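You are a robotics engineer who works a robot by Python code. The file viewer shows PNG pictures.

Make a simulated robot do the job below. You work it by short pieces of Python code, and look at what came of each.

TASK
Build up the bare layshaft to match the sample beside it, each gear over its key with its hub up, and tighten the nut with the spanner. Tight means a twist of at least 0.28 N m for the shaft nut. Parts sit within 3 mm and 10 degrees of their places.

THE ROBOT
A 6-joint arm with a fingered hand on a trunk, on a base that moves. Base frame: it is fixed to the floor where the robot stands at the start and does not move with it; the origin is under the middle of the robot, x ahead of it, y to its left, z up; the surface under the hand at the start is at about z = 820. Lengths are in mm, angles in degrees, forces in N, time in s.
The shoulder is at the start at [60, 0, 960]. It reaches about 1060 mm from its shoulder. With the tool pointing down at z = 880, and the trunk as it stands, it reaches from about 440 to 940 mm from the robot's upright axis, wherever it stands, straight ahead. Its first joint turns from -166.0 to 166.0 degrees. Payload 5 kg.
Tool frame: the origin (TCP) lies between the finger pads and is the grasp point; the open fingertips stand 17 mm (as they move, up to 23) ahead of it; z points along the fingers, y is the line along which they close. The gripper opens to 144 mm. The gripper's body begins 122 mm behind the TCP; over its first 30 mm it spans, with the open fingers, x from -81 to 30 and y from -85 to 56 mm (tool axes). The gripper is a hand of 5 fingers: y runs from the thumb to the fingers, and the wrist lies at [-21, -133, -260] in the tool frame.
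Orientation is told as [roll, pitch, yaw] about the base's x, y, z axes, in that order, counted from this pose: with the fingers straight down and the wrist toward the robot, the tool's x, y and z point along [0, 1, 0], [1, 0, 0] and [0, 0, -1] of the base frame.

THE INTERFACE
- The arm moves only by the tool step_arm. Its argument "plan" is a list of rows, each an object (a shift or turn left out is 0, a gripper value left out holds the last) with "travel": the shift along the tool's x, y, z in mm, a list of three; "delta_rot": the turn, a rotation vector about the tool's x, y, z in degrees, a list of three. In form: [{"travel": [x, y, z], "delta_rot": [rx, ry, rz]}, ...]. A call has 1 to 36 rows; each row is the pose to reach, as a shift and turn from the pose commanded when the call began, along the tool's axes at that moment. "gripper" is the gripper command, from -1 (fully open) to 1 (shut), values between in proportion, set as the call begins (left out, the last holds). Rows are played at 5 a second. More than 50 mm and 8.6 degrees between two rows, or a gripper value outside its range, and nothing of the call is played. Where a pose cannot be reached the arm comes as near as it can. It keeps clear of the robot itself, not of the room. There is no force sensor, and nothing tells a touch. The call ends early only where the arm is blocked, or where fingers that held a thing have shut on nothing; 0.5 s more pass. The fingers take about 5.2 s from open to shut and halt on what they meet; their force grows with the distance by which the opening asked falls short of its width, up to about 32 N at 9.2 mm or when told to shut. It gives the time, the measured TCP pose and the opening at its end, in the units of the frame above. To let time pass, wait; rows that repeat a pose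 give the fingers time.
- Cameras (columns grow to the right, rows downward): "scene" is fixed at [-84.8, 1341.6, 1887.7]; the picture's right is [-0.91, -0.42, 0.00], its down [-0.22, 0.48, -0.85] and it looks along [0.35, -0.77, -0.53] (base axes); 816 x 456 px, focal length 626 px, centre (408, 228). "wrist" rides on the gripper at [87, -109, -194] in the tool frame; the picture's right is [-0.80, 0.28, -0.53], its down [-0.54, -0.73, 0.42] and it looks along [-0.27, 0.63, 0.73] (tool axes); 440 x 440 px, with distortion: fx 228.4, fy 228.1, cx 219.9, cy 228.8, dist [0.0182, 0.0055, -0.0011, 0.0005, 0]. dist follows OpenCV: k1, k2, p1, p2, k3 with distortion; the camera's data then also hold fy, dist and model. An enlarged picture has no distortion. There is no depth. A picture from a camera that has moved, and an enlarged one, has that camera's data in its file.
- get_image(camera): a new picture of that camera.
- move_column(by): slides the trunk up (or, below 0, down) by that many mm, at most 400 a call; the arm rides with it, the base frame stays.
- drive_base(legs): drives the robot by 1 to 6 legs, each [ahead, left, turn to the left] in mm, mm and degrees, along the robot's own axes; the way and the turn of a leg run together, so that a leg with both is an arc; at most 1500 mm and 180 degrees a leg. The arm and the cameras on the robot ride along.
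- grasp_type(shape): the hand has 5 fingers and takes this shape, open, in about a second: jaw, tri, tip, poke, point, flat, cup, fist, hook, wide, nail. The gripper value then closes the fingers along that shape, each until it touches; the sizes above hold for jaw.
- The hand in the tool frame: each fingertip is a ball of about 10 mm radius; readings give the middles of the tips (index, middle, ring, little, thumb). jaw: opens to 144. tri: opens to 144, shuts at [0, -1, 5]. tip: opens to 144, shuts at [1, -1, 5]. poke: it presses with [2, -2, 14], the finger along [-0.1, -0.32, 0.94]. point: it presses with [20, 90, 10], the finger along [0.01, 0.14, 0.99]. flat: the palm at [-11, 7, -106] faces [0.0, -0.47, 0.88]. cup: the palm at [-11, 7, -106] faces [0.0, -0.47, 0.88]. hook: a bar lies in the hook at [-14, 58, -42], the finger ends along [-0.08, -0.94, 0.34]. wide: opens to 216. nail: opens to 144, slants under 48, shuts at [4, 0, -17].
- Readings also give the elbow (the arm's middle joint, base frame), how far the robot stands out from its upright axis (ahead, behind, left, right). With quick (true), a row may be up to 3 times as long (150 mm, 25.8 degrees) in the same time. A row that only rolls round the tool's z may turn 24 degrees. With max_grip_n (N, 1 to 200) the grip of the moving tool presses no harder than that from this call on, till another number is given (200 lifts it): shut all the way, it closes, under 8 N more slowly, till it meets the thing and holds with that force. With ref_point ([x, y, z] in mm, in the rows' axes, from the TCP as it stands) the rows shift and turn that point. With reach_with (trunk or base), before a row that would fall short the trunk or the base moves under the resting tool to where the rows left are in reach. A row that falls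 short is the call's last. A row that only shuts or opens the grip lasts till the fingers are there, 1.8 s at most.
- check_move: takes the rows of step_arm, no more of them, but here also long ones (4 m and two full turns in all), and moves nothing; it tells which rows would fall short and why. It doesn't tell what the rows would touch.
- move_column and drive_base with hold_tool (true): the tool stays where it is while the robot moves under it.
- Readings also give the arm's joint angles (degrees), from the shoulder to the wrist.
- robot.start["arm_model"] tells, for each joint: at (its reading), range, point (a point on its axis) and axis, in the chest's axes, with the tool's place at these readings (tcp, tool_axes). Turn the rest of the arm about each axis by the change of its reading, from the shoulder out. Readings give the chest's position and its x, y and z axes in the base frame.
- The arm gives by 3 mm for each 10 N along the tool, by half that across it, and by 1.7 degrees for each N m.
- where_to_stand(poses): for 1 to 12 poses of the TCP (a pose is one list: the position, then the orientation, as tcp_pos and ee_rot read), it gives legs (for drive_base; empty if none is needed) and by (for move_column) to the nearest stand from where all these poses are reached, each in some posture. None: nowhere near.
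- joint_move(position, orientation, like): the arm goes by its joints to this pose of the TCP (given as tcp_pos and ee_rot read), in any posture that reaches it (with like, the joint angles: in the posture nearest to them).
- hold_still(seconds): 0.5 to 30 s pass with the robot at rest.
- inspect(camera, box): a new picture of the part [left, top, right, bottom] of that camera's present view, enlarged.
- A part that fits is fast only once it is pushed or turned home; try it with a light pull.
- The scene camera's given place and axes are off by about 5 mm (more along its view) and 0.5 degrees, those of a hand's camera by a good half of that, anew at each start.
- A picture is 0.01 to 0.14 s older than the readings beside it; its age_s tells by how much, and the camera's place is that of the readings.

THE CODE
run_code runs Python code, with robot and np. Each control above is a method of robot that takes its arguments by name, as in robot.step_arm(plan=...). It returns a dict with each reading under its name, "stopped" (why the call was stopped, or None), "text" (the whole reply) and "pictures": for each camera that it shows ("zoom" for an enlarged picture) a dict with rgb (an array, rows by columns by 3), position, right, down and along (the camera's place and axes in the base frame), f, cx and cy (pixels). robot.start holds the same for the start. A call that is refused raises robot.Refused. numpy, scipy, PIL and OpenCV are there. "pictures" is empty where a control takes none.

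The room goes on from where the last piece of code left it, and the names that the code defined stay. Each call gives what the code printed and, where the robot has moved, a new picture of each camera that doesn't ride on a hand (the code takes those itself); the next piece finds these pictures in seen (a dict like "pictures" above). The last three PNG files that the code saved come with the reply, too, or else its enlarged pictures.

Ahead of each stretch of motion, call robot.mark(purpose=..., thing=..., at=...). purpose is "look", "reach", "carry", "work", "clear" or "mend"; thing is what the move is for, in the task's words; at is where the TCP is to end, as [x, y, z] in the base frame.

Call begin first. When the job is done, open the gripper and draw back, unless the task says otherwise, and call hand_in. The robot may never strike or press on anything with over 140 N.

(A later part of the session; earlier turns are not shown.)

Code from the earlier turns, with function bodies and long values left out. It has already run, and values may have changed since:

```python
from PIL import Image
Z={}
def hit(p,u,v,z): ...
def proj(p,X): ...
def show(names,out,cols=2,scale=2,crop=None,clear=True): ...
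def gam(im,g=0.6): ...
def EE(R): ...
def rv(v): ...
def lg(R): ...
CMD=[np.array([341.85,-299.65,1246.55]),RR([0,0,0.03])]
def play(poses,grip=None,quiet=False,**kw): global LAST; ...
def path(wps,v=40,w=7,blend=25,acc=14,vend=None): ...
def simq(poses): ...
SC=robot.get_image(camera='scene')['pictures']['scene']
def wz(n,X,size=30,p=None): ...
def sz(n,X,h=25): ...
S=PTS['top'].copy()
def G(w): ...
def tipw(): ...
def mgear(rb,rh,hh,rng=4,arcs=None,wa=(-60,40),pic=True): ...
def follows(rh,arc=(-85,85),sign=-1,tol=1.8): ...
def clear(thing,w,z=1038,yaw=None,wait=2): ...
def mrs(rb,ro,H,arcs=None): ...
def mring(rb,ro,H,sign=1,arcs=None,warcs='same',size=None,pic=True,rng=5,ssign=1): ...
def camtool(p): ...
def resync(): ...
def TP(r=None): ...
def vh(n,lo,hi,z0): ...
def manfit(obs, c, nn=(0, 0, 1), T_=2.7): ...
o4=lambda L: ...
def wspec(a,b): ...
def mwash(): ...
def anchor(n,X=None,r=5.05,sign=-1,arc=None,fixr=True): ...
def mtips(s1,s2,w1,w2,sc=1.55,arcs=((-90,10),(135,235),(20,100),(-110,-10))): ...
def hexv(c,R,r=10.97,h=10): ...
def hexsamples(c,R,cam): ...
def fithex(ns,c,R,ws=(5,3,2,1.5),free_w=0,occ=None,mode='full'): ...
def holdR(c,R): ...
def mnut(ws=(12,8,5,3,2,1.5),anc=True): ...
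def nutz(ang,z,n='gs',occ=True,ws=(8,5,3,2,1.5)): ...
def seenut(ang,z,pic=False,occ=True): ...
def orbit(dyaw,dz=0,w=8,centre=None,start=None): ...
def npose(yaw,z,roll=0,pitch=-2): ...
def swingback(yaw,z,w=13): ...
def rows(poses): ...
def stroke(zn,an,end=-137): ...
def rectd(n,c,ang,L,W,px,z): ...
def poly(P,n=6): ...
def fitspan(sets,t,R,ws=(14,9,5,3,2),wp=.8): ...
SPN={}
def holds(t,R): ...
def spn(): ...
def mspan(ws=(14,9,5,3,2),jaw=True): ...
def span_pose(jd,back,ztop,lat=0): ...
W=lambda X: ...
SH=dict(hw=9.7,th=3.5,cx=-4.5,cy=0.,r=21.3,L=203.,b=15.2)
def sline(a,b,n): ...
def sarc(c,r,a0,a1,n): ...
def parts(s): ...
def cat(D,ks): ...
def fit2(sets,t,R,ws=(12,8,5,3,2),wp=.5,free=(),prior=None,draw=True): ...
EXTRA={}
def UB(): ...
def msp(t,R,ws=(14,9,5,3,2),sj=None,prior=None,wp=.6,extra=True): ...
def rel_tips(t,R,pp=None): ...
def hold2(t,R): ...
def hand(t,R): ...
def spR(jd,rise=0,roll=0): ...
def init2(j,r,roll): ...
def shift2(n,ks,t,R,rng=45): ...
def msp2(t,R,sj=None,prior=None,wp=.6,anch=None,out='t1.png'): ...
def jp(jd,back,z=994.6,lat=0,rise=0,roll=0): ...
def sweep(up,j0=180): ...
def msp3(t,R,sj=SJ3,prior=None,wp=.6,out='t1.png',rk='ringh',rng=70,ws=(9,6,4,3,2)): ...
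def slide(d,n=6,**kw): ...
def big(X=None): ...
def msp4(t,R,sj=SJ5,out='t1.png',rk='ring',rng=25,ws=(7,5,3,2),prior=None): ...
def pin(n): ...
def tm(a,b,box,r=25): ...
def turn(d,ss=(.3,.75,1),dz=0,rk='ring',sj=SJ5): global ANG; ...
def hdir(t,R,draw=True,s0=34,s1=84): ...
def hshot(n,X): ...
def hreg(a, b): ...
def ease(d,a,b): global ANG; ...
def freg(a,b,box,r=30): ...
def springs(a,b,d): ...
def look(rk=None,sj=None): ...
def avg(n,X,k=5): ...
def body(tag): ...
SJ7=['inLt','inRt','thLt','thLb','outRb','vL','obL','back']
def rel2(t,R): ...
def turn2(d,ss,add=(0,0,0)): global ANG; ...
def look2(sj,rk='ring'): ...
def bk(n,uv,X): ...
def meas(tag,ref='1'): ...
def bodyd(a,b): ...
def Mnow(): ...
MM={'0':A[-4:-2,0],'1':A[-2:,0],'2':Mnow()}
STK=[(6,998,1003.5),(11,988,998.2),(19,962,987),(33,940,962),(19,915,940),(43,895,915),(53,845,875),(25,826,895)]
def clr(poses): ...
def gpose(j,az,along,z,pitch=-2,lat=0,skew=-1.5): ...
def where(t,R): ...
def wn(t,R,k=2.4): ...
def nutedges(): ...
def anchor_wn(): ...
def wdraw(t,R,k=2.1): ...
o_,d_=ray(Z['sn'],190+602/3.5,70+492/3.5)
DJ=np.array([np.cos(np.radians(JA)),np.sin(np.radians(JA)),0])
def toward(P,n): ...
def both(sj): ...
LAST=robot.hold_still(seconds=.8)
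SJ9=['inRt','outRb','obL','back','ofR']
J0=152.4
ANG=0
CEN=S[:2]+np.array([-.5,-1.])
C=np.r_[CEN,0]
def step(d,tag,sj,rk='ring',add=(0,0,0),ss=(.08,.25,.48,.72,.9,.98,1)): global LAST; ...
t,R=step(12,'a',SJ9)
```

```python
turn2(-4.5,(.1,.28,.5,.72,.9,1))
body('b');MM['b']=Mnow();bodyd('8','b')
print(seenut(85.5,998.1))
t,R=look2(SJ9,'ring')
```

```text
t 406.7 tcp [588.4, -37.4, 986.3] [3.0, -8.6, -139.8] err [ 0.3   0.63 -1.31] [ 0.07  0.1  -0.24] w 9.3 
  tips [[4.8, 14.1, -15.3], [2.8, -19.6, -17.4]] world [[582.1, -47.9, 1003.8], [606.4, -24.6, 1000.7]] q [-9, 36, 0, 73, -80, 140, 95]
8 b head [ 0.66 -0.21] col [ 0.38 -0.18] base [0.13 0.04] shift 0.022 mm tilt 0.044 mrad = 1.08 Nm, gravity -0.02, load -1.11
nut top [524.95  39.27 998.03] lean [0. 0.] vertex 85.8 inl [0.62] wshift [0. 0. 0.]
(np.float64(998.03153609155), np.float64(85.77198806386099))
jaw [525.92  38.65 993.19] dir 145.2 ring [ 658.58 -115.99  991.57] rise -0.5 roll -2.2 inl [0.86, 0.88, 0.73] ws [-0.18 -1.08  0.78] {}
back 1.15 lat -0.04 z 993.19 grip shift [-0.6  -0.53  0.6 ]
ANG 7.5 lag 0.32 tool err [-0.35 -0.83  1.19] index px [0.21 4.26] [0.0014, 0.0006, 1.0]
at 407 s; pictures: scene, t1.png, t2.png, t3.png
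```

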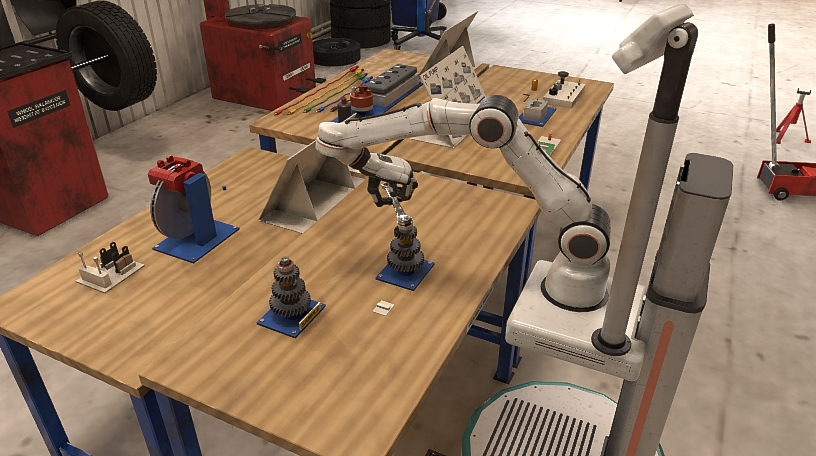

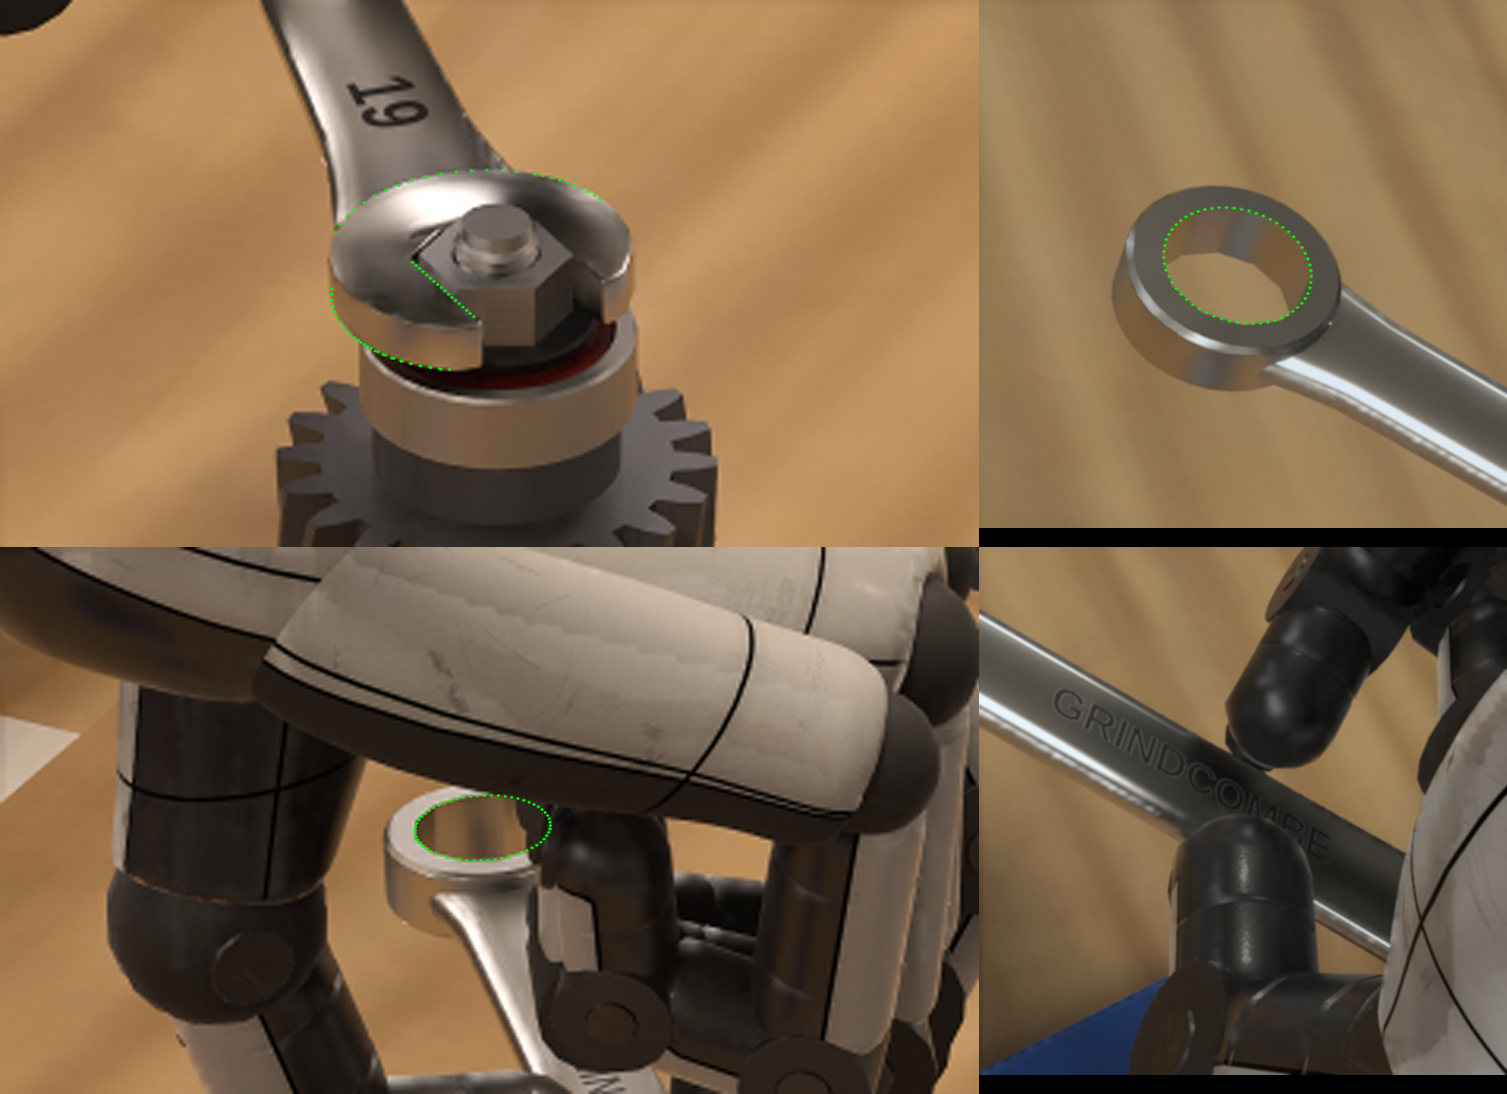

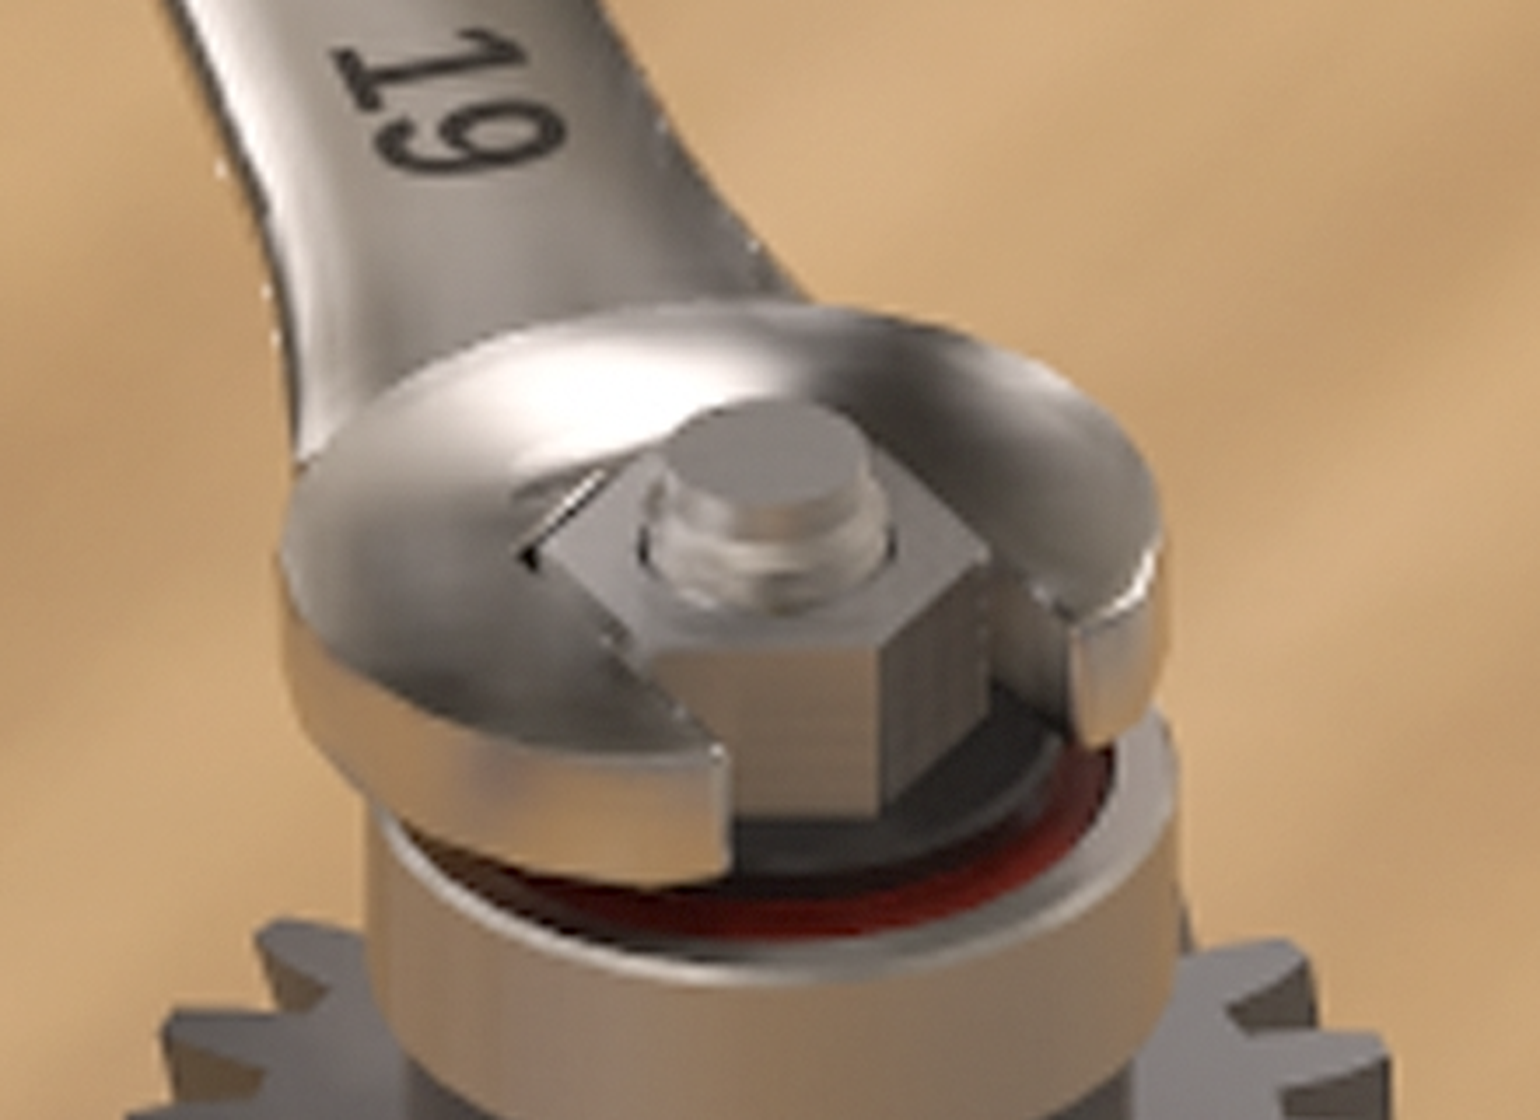

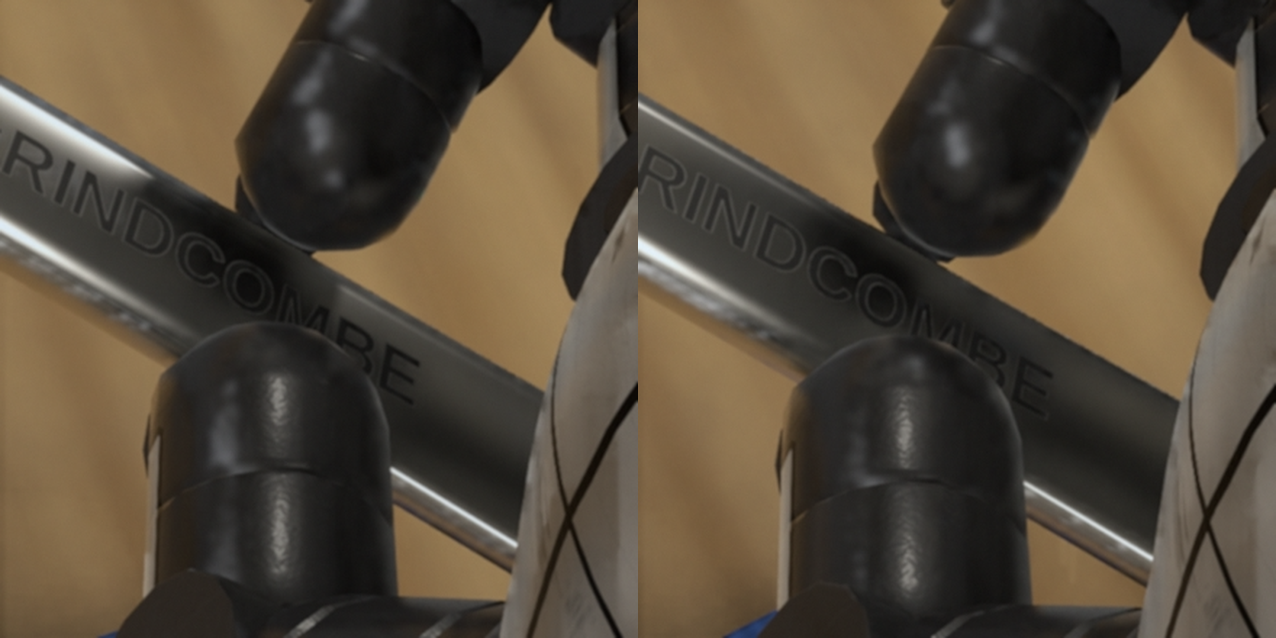

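```python
hold2(t,R);JA=145.4;DJ=np.array([np.cos(np.radians(JA)),np.sin(np.radians(JA)),0])
print([hit(SC,*q,820.5).round() for q in((259,219),(301,232),(354,186))])
RF=spR(18.4+180-SH['b'],.3,2.0);gF=np.array([452.3,-421.1,0])+102*np.array([np.cos(np.radians(18.4)),np.sin(np.radians(18.4)),0]);gF[2]=825.8
PF=hand(gF-RF@UB()*102,RF);print(PF[0],EE(PF[1]))
off=CMD[0]-36*DJ+[0,0,.3]
Rm=rv(lg(PF[1]@CMD[1].T)*.42)@CMD[1]
wps=[(CMD[0]-24*DJ+[0,0,.3],CMD[1],4),(CMD[0]-50*DJ+[0,0,.3],CMD[1],9),([605,-200,885],Rm,19),(PF[0]+[0,4,24],PF[1],19),(PF[0],PF[1],5)]
po=path(wps,v=19,w=3.6,blend=18,acc=3);simq(po);print(clr(po))
for p,R_ in po:
    j=p+R_@SPN['t'];rr=np.linalg.norm((j+R_@SPN['R']@[-3.4,0,0])[:2]-S[:2])-21.5
    print(j.round(1),round((j-t)@np.cross([0,0,1],DJ),2),round(min(np.hypot(max(rr-R0,0),max(z0-j[2]-4,j[2]-4-z1,0)) for R0,z0,z1 in STK)),end='; ')
```

```text
[array([1077.,  -19.,  820.]), array([911., -11., 820.]), array([ 908., -344.,  820.])]
[ 546.76 -392.19  820.8 ] [  3.86  -4.39 -71.89]
rows 40 end q [ 33.  26.   0. 115. -89.  26. 109.] margin 20 max step 6.7
(np.float64(27.1), 0, 5, 11)
[527.9  37.3 993.2] -0.0 0; [531.1  35.1 993.3] -0.0 0; [534.3  32.9 993.3] -0.0 0; [537.5  30.6 993.4] -0.0 0; [540.7  28.4 993.4] -0.0 0; [543.9  26.2 993.4] -0.0 0; [547.6  23.7 993.5] 0.0 0; [553.4  19.7 993.4] 0.05 2; [559.8  14.5 993. ] 0.63 6; [563.8   8.7 991.1] 3.18 12; [562.5  -1.  986.4] 11.85 18; [558.1 -14.1 978.6] 25.1 17; [552.4 -30.1 968.9] 41.54 23; [546.2 -48.5 957.9] 60.18 38; [540.2 -67.1 946.7] 78.97 53; [534.4 -86.  935.6] 97.78 65; [ 528.8 -105.   924.5] 116.59 81; [ 523.5 -124.2  913.3] 135.39 96; [ 518.4 -143.5  902.1] 154.16 111; [ 513.1 -163.4  892.4] 173.56 129; [ 506.2 -185.4  887.5] 195.63 151; [ 499.3 -208.   883.8] 218.17 174; [ 492.6 -230.7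  880.2] 240.59 197; [ 486.4 -253.4  876.5] 262.87 220; [ 480.5 -276.2  872.7] 284.98 243; [ 475.  -299.1  869. ] 306.91 266; [ 470.  -321.2  865.4] 327.92 289; [ 465.8 -341.2  862.1] 346.78 309; [ 462.3 -359.   859.1] 363.49 327; [ 459.3 -374.8  856.4] 378.1 343; [ 456.9 -388.4  854.1] 390.66 356; [ 455.1 -399.7  852.1] 401.08 368; [ 453.8 -408.4  849.7] 408.88 377; [ 453.3 -414.1  846.8] 413.89 382; [ 452.8 -416.5  843.6] 416.22 385; [ 452.5 -418.2  839.6] 417.72 386; [ 452.3 -419.3  835.2] 418.74 388; [ 452.3 -420.2  830.6] 419.5 389; [ 452.3 -420.8  827.1] 419.99 389; [ 452.3 -421.1  825.3] 420.24 390;
at 407 s; pictures: none, as the robot has not moved
```

```python
wps=[(CMD[0]-24*DJ+[0,0,.3],CMD[1],4.5),(CMD[0]-55*DJ+[0,0,.3],CMD[1],10),([609,-203,885],Rm,20),(PF[0]+[0,5,24],PF[1],20),(PF[0]+[0,0,9],PF[1],7)]
po=path(wps,v=20,w=3.8,blend=18,acc=3);simq(po)
robot.mark(purpose='carry',thing='spanner',at=list(map(float,PF[0])))
play(po)
t,R=spn();sz('sj',t,14.5);sz('sr',t+R@UB()*SH['L'],14.5);wz('wr',t+R@(UB()*SH['L']+[0,0,6]),40);pin('pc')
D=dict(parts(SH),**EXTRA)
for n,ks in(('sj',['inLt','inRt','outRb','outLt']),('sr',['ring']),('wr',['ring'])):Z[n]['draw']=[(proj(Z[n],cat(D,ks)[0]@R.T+t),None)]
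show(['sj','wr','sr','pc'],'t1.png',2,1.3);print(seenut(85.5,998.1,occ=False))
```

```text
rows 36 end q [ 33.  25.   0. 115. -87.  26. 106.] margin 19 max step 6.9
t 415.0 tcp [547.2, -391.6, 827.4] [3.8, -4.2, -72.2] err [ 0.44  0.59 -2.4 ] [ 0.16  0.12 -0.32] w 8.8 
  tips [[3.3, 13.2, -14.8], [2.8, -19.6, -17.4]] world [[553.1, -402.4, 843.3], [542.4, -371.3, 843.5]] q [33, 25, 0, 115, -86, 26, 105]
nut top [524.95  39.27 998.2 ] lean [-0.  0.] vertex 85.8 inl [0.73] wshift [0. 0. 0.]
(np.float64(998.195919931312), np.float64(85.75234241268366))
at 415 s; pictures: scene, t1.png
```

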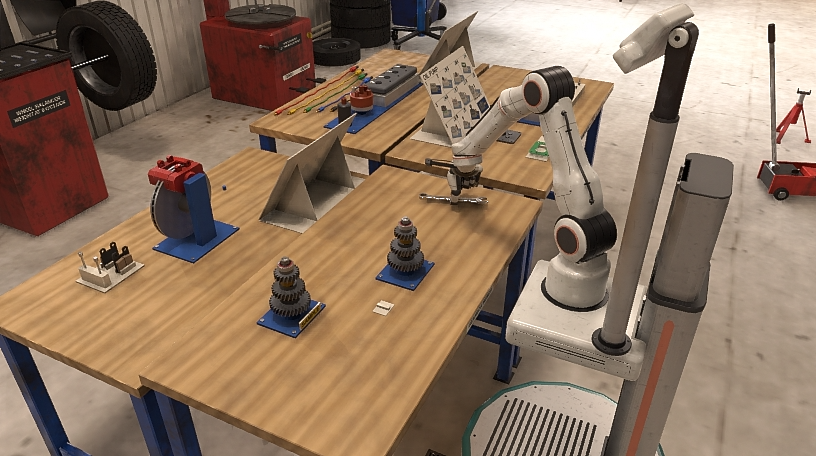

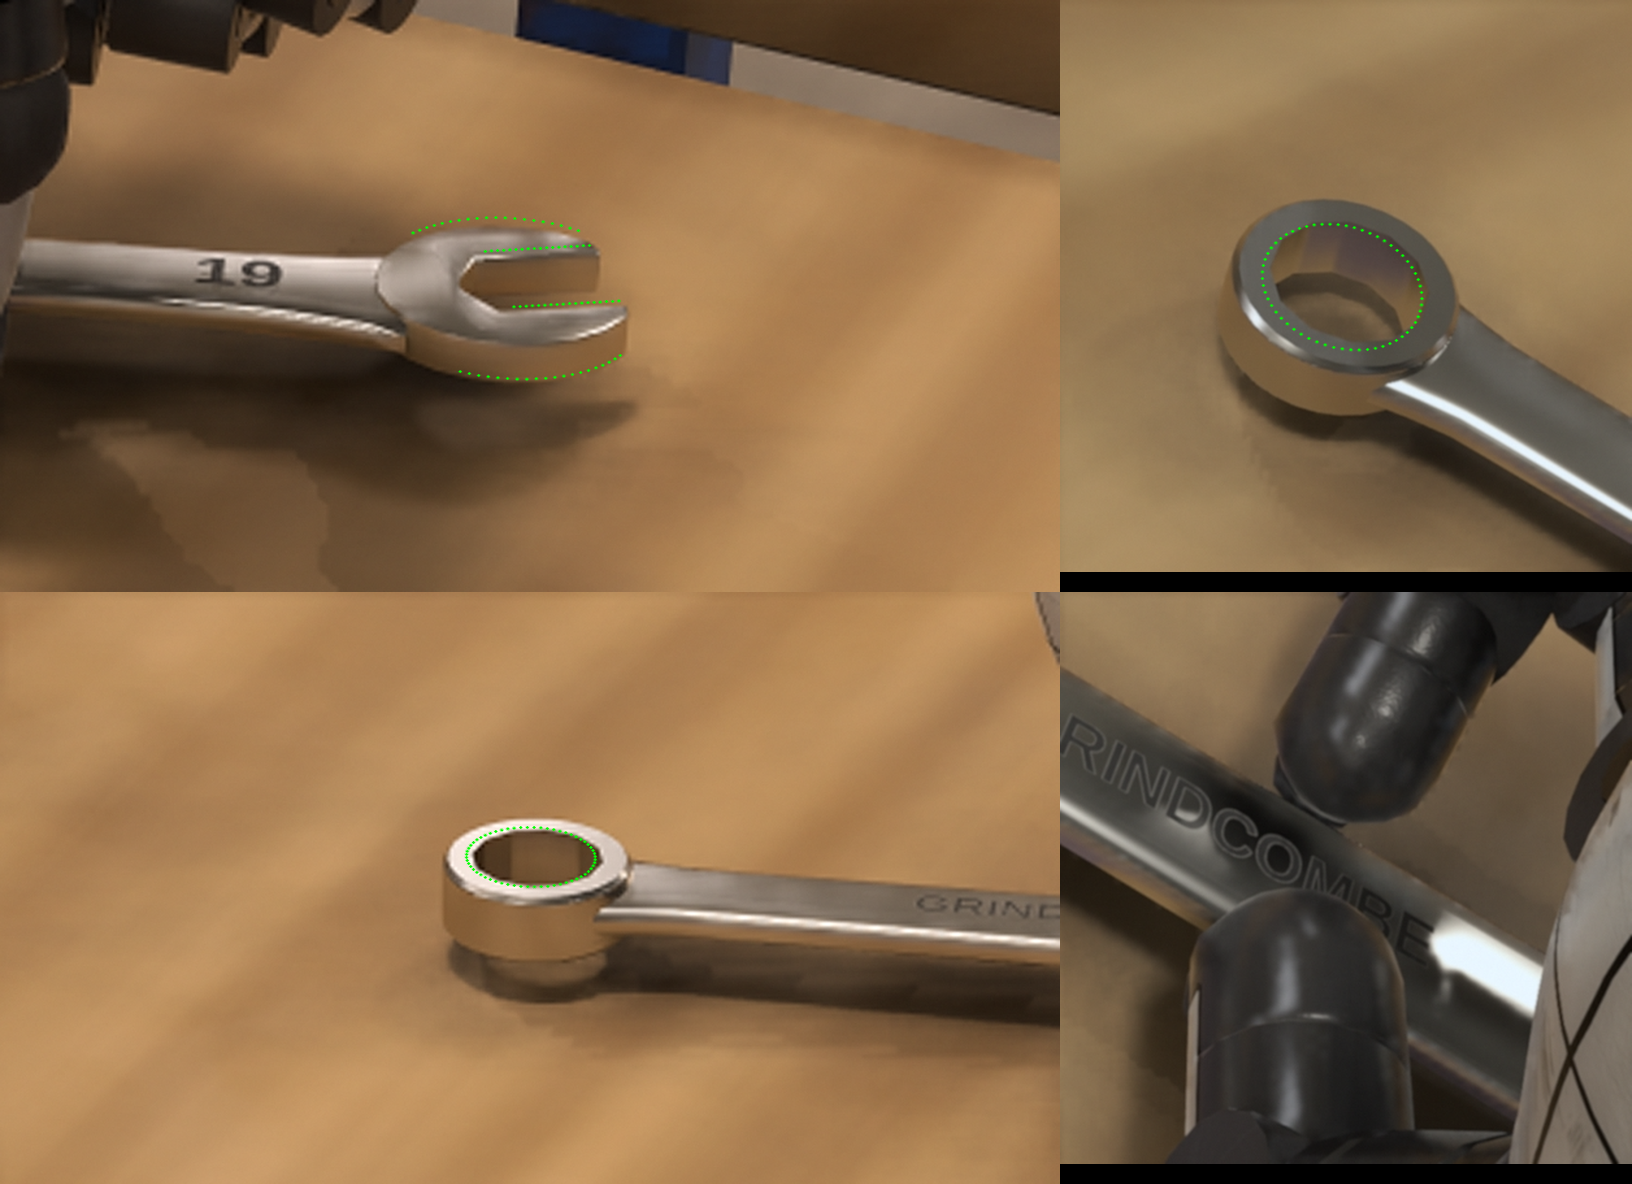

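```python
slide([0,0,-9.2],5)
PE=np.array([545,-392,950.])
robot.mark(purpose='clear',thing='spanner',at=list(map(float,PE)))
up=[(CMD[0].copy(),CMD[1].copy())]*3+path([(PE,CMD[1])],v=26,acc=8);simq(up)
play(up,G(46),max_grip_n=200)
print(LAST['text'])
sz('A',np.array([S[0],S[1],915]),42);sz('B',np.array([711.2,335.35,915]),46);sz('Cc',gF,26)
Z['A']['rgb']=gam(Z['A']['rgb'],.8);Z['B']['rgb']=gam(Z['B']['rgb'],.8)
print(seenut(85.5,998.1,occ=False))
Image.fromarray(np.hstack([Z['A']['rgb'][:,220:600],Z['B']['rgb'][:,220:600]])).resize((1900,1140),Image.LANCZOS).save('t1.png')
now=robot.get_image(camera='scene')['pictures']['scene']['rgb'];st=robot.start['pictures']['scene']['rgb']
df=np.clip(np.abs(now.astype(int)-st.astype(int))*3,0,255).astype('u1')
Image.fromarray(np.vstack([np.hstack([st,now]),np.hstack([df,Z['Cc']['rgb']])])).save('t2.png')
```

```text
t 416.3 tcp [547.2, -391.0, 819.0] [3.8, -4.2, -72.2] err [ 0.44  1.19 -1.6 ] [ 0.16  0.12 -0.32] w 8.9 
  tips [[3.3, 13.2, -14.8], [2.8, -19.6, -17.4]] world [[553.1, -401.8, 834.9], [542.4, -370.7, 835.1]] q [33, 26, 0, 115, -88, 26, 108]
rows 12 end q [ 33.  13.   0. 112. -59.  33.  71.] margin 32 max step 8.0
t 420.4 tcp [546.1, -390.8, 947.8] [3.9, -4.2, -71.8] err [ 1.1  1.2 -2.2] [0.19 0.02 0.09] w 44.2 
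  tips [[2.6, 33.8, -15.8], [2.7, -35.5, -17.3]] world [[557.7, -421.2, 966.2], [536.1, -355.5, 962.6]] q [33, 13, 0, 112, -59, 34, 71]
clock: 420.4
tcp_pos: [546.1, -390.8, 947.8]
ee_rot: [3.9, -4.2, -71.8]
grip_width: 44.2
shape: nail
fingertips: [[2.6, 33.8, -15.8], [-13.2, -5.6, -66.6], [-34.8, -10.4, -79.1], [-52.1, -11.9, -88.1], [2.7, -35.5, -17.3]]
joint angles: [32.9, 12.7, 0.0, 111.7, -58.7, 33.6, 70.6]
elbow: [157.2, -66.8, 1395.2]
joints allow a turn about the tool's z of: [190.0, -20.0]
trunk travel left (down, up): [-468.0, 122.0]
robot x, y, heading: [2.6, 2.2, 0.3]
stands out: [588.0, 319.0, 319.0, 475.0]
chest position: [1.9, 0.9, 1059.3]
chest axes: [[1.0, 0.0, -0.0008], [0.0, 1.0, 0.0005], [0.0008, -0.0005, 1.0]]
nut top [524.95  39.27 998.2 ] lean [-0.  0.] vertex 85.7 inl [0.7] wshift [0. 0. 0.]
(np.float64(998.2009362482204), np.float64(85.74938207444158))
at 420 s; pictures: scene, t1.png, t2.png
```

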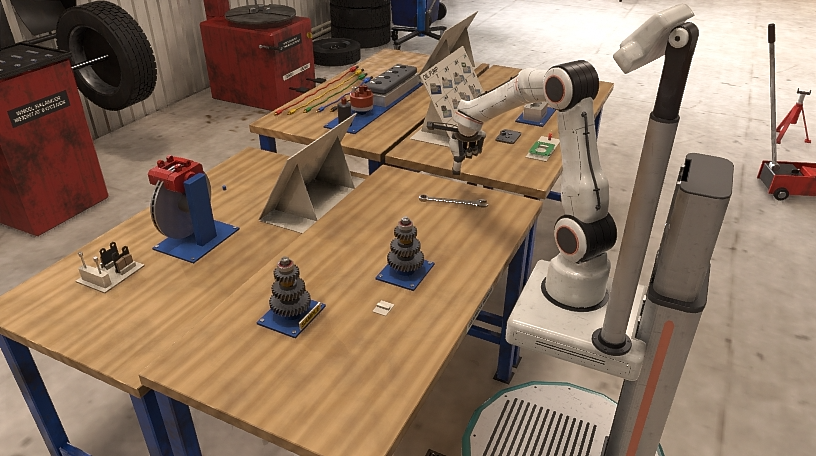

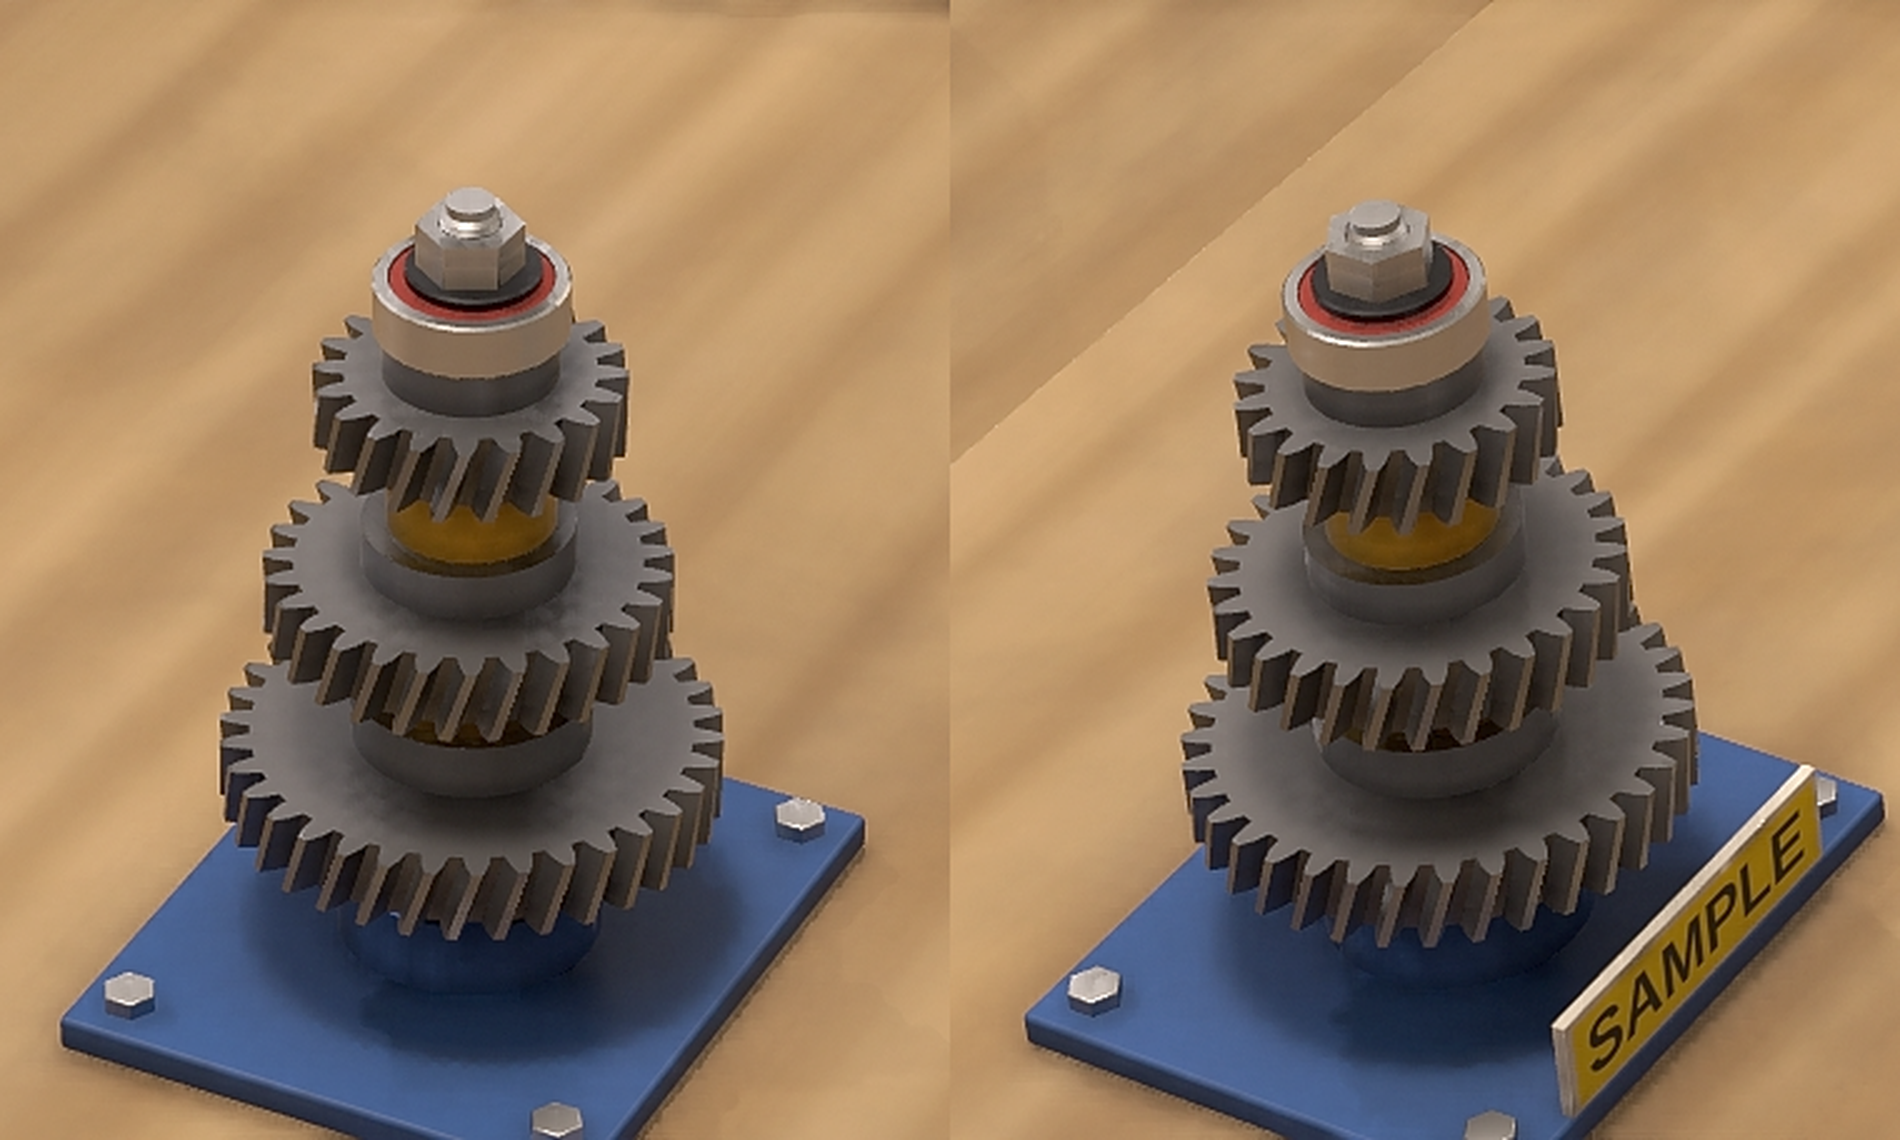

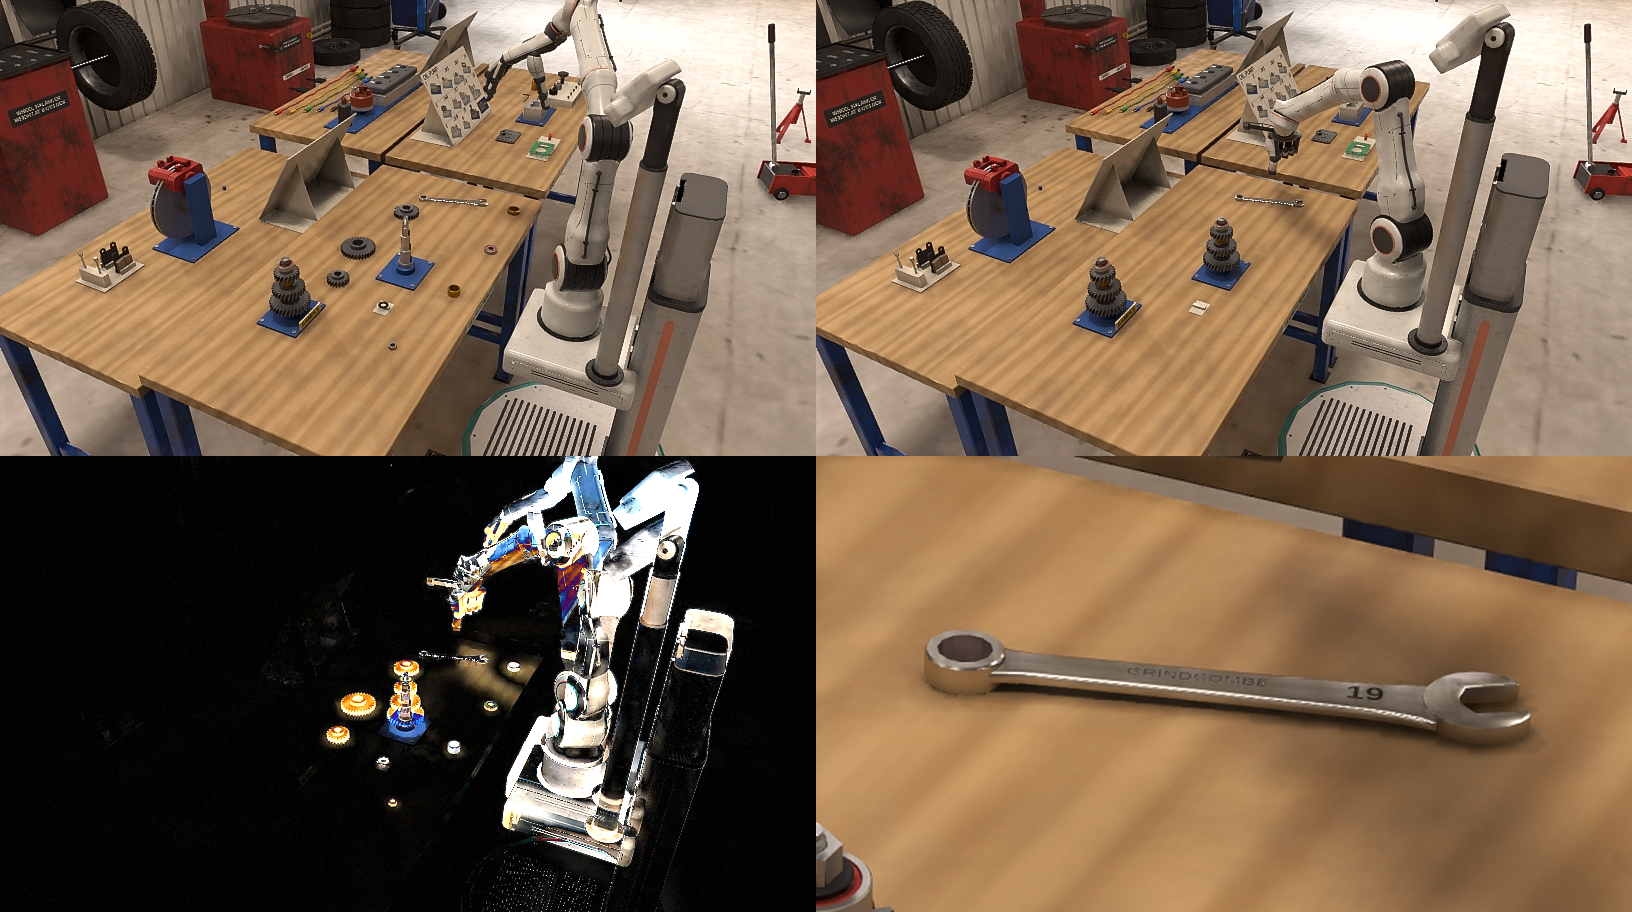

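Request:
hand_in()

```text
Handed in.
```

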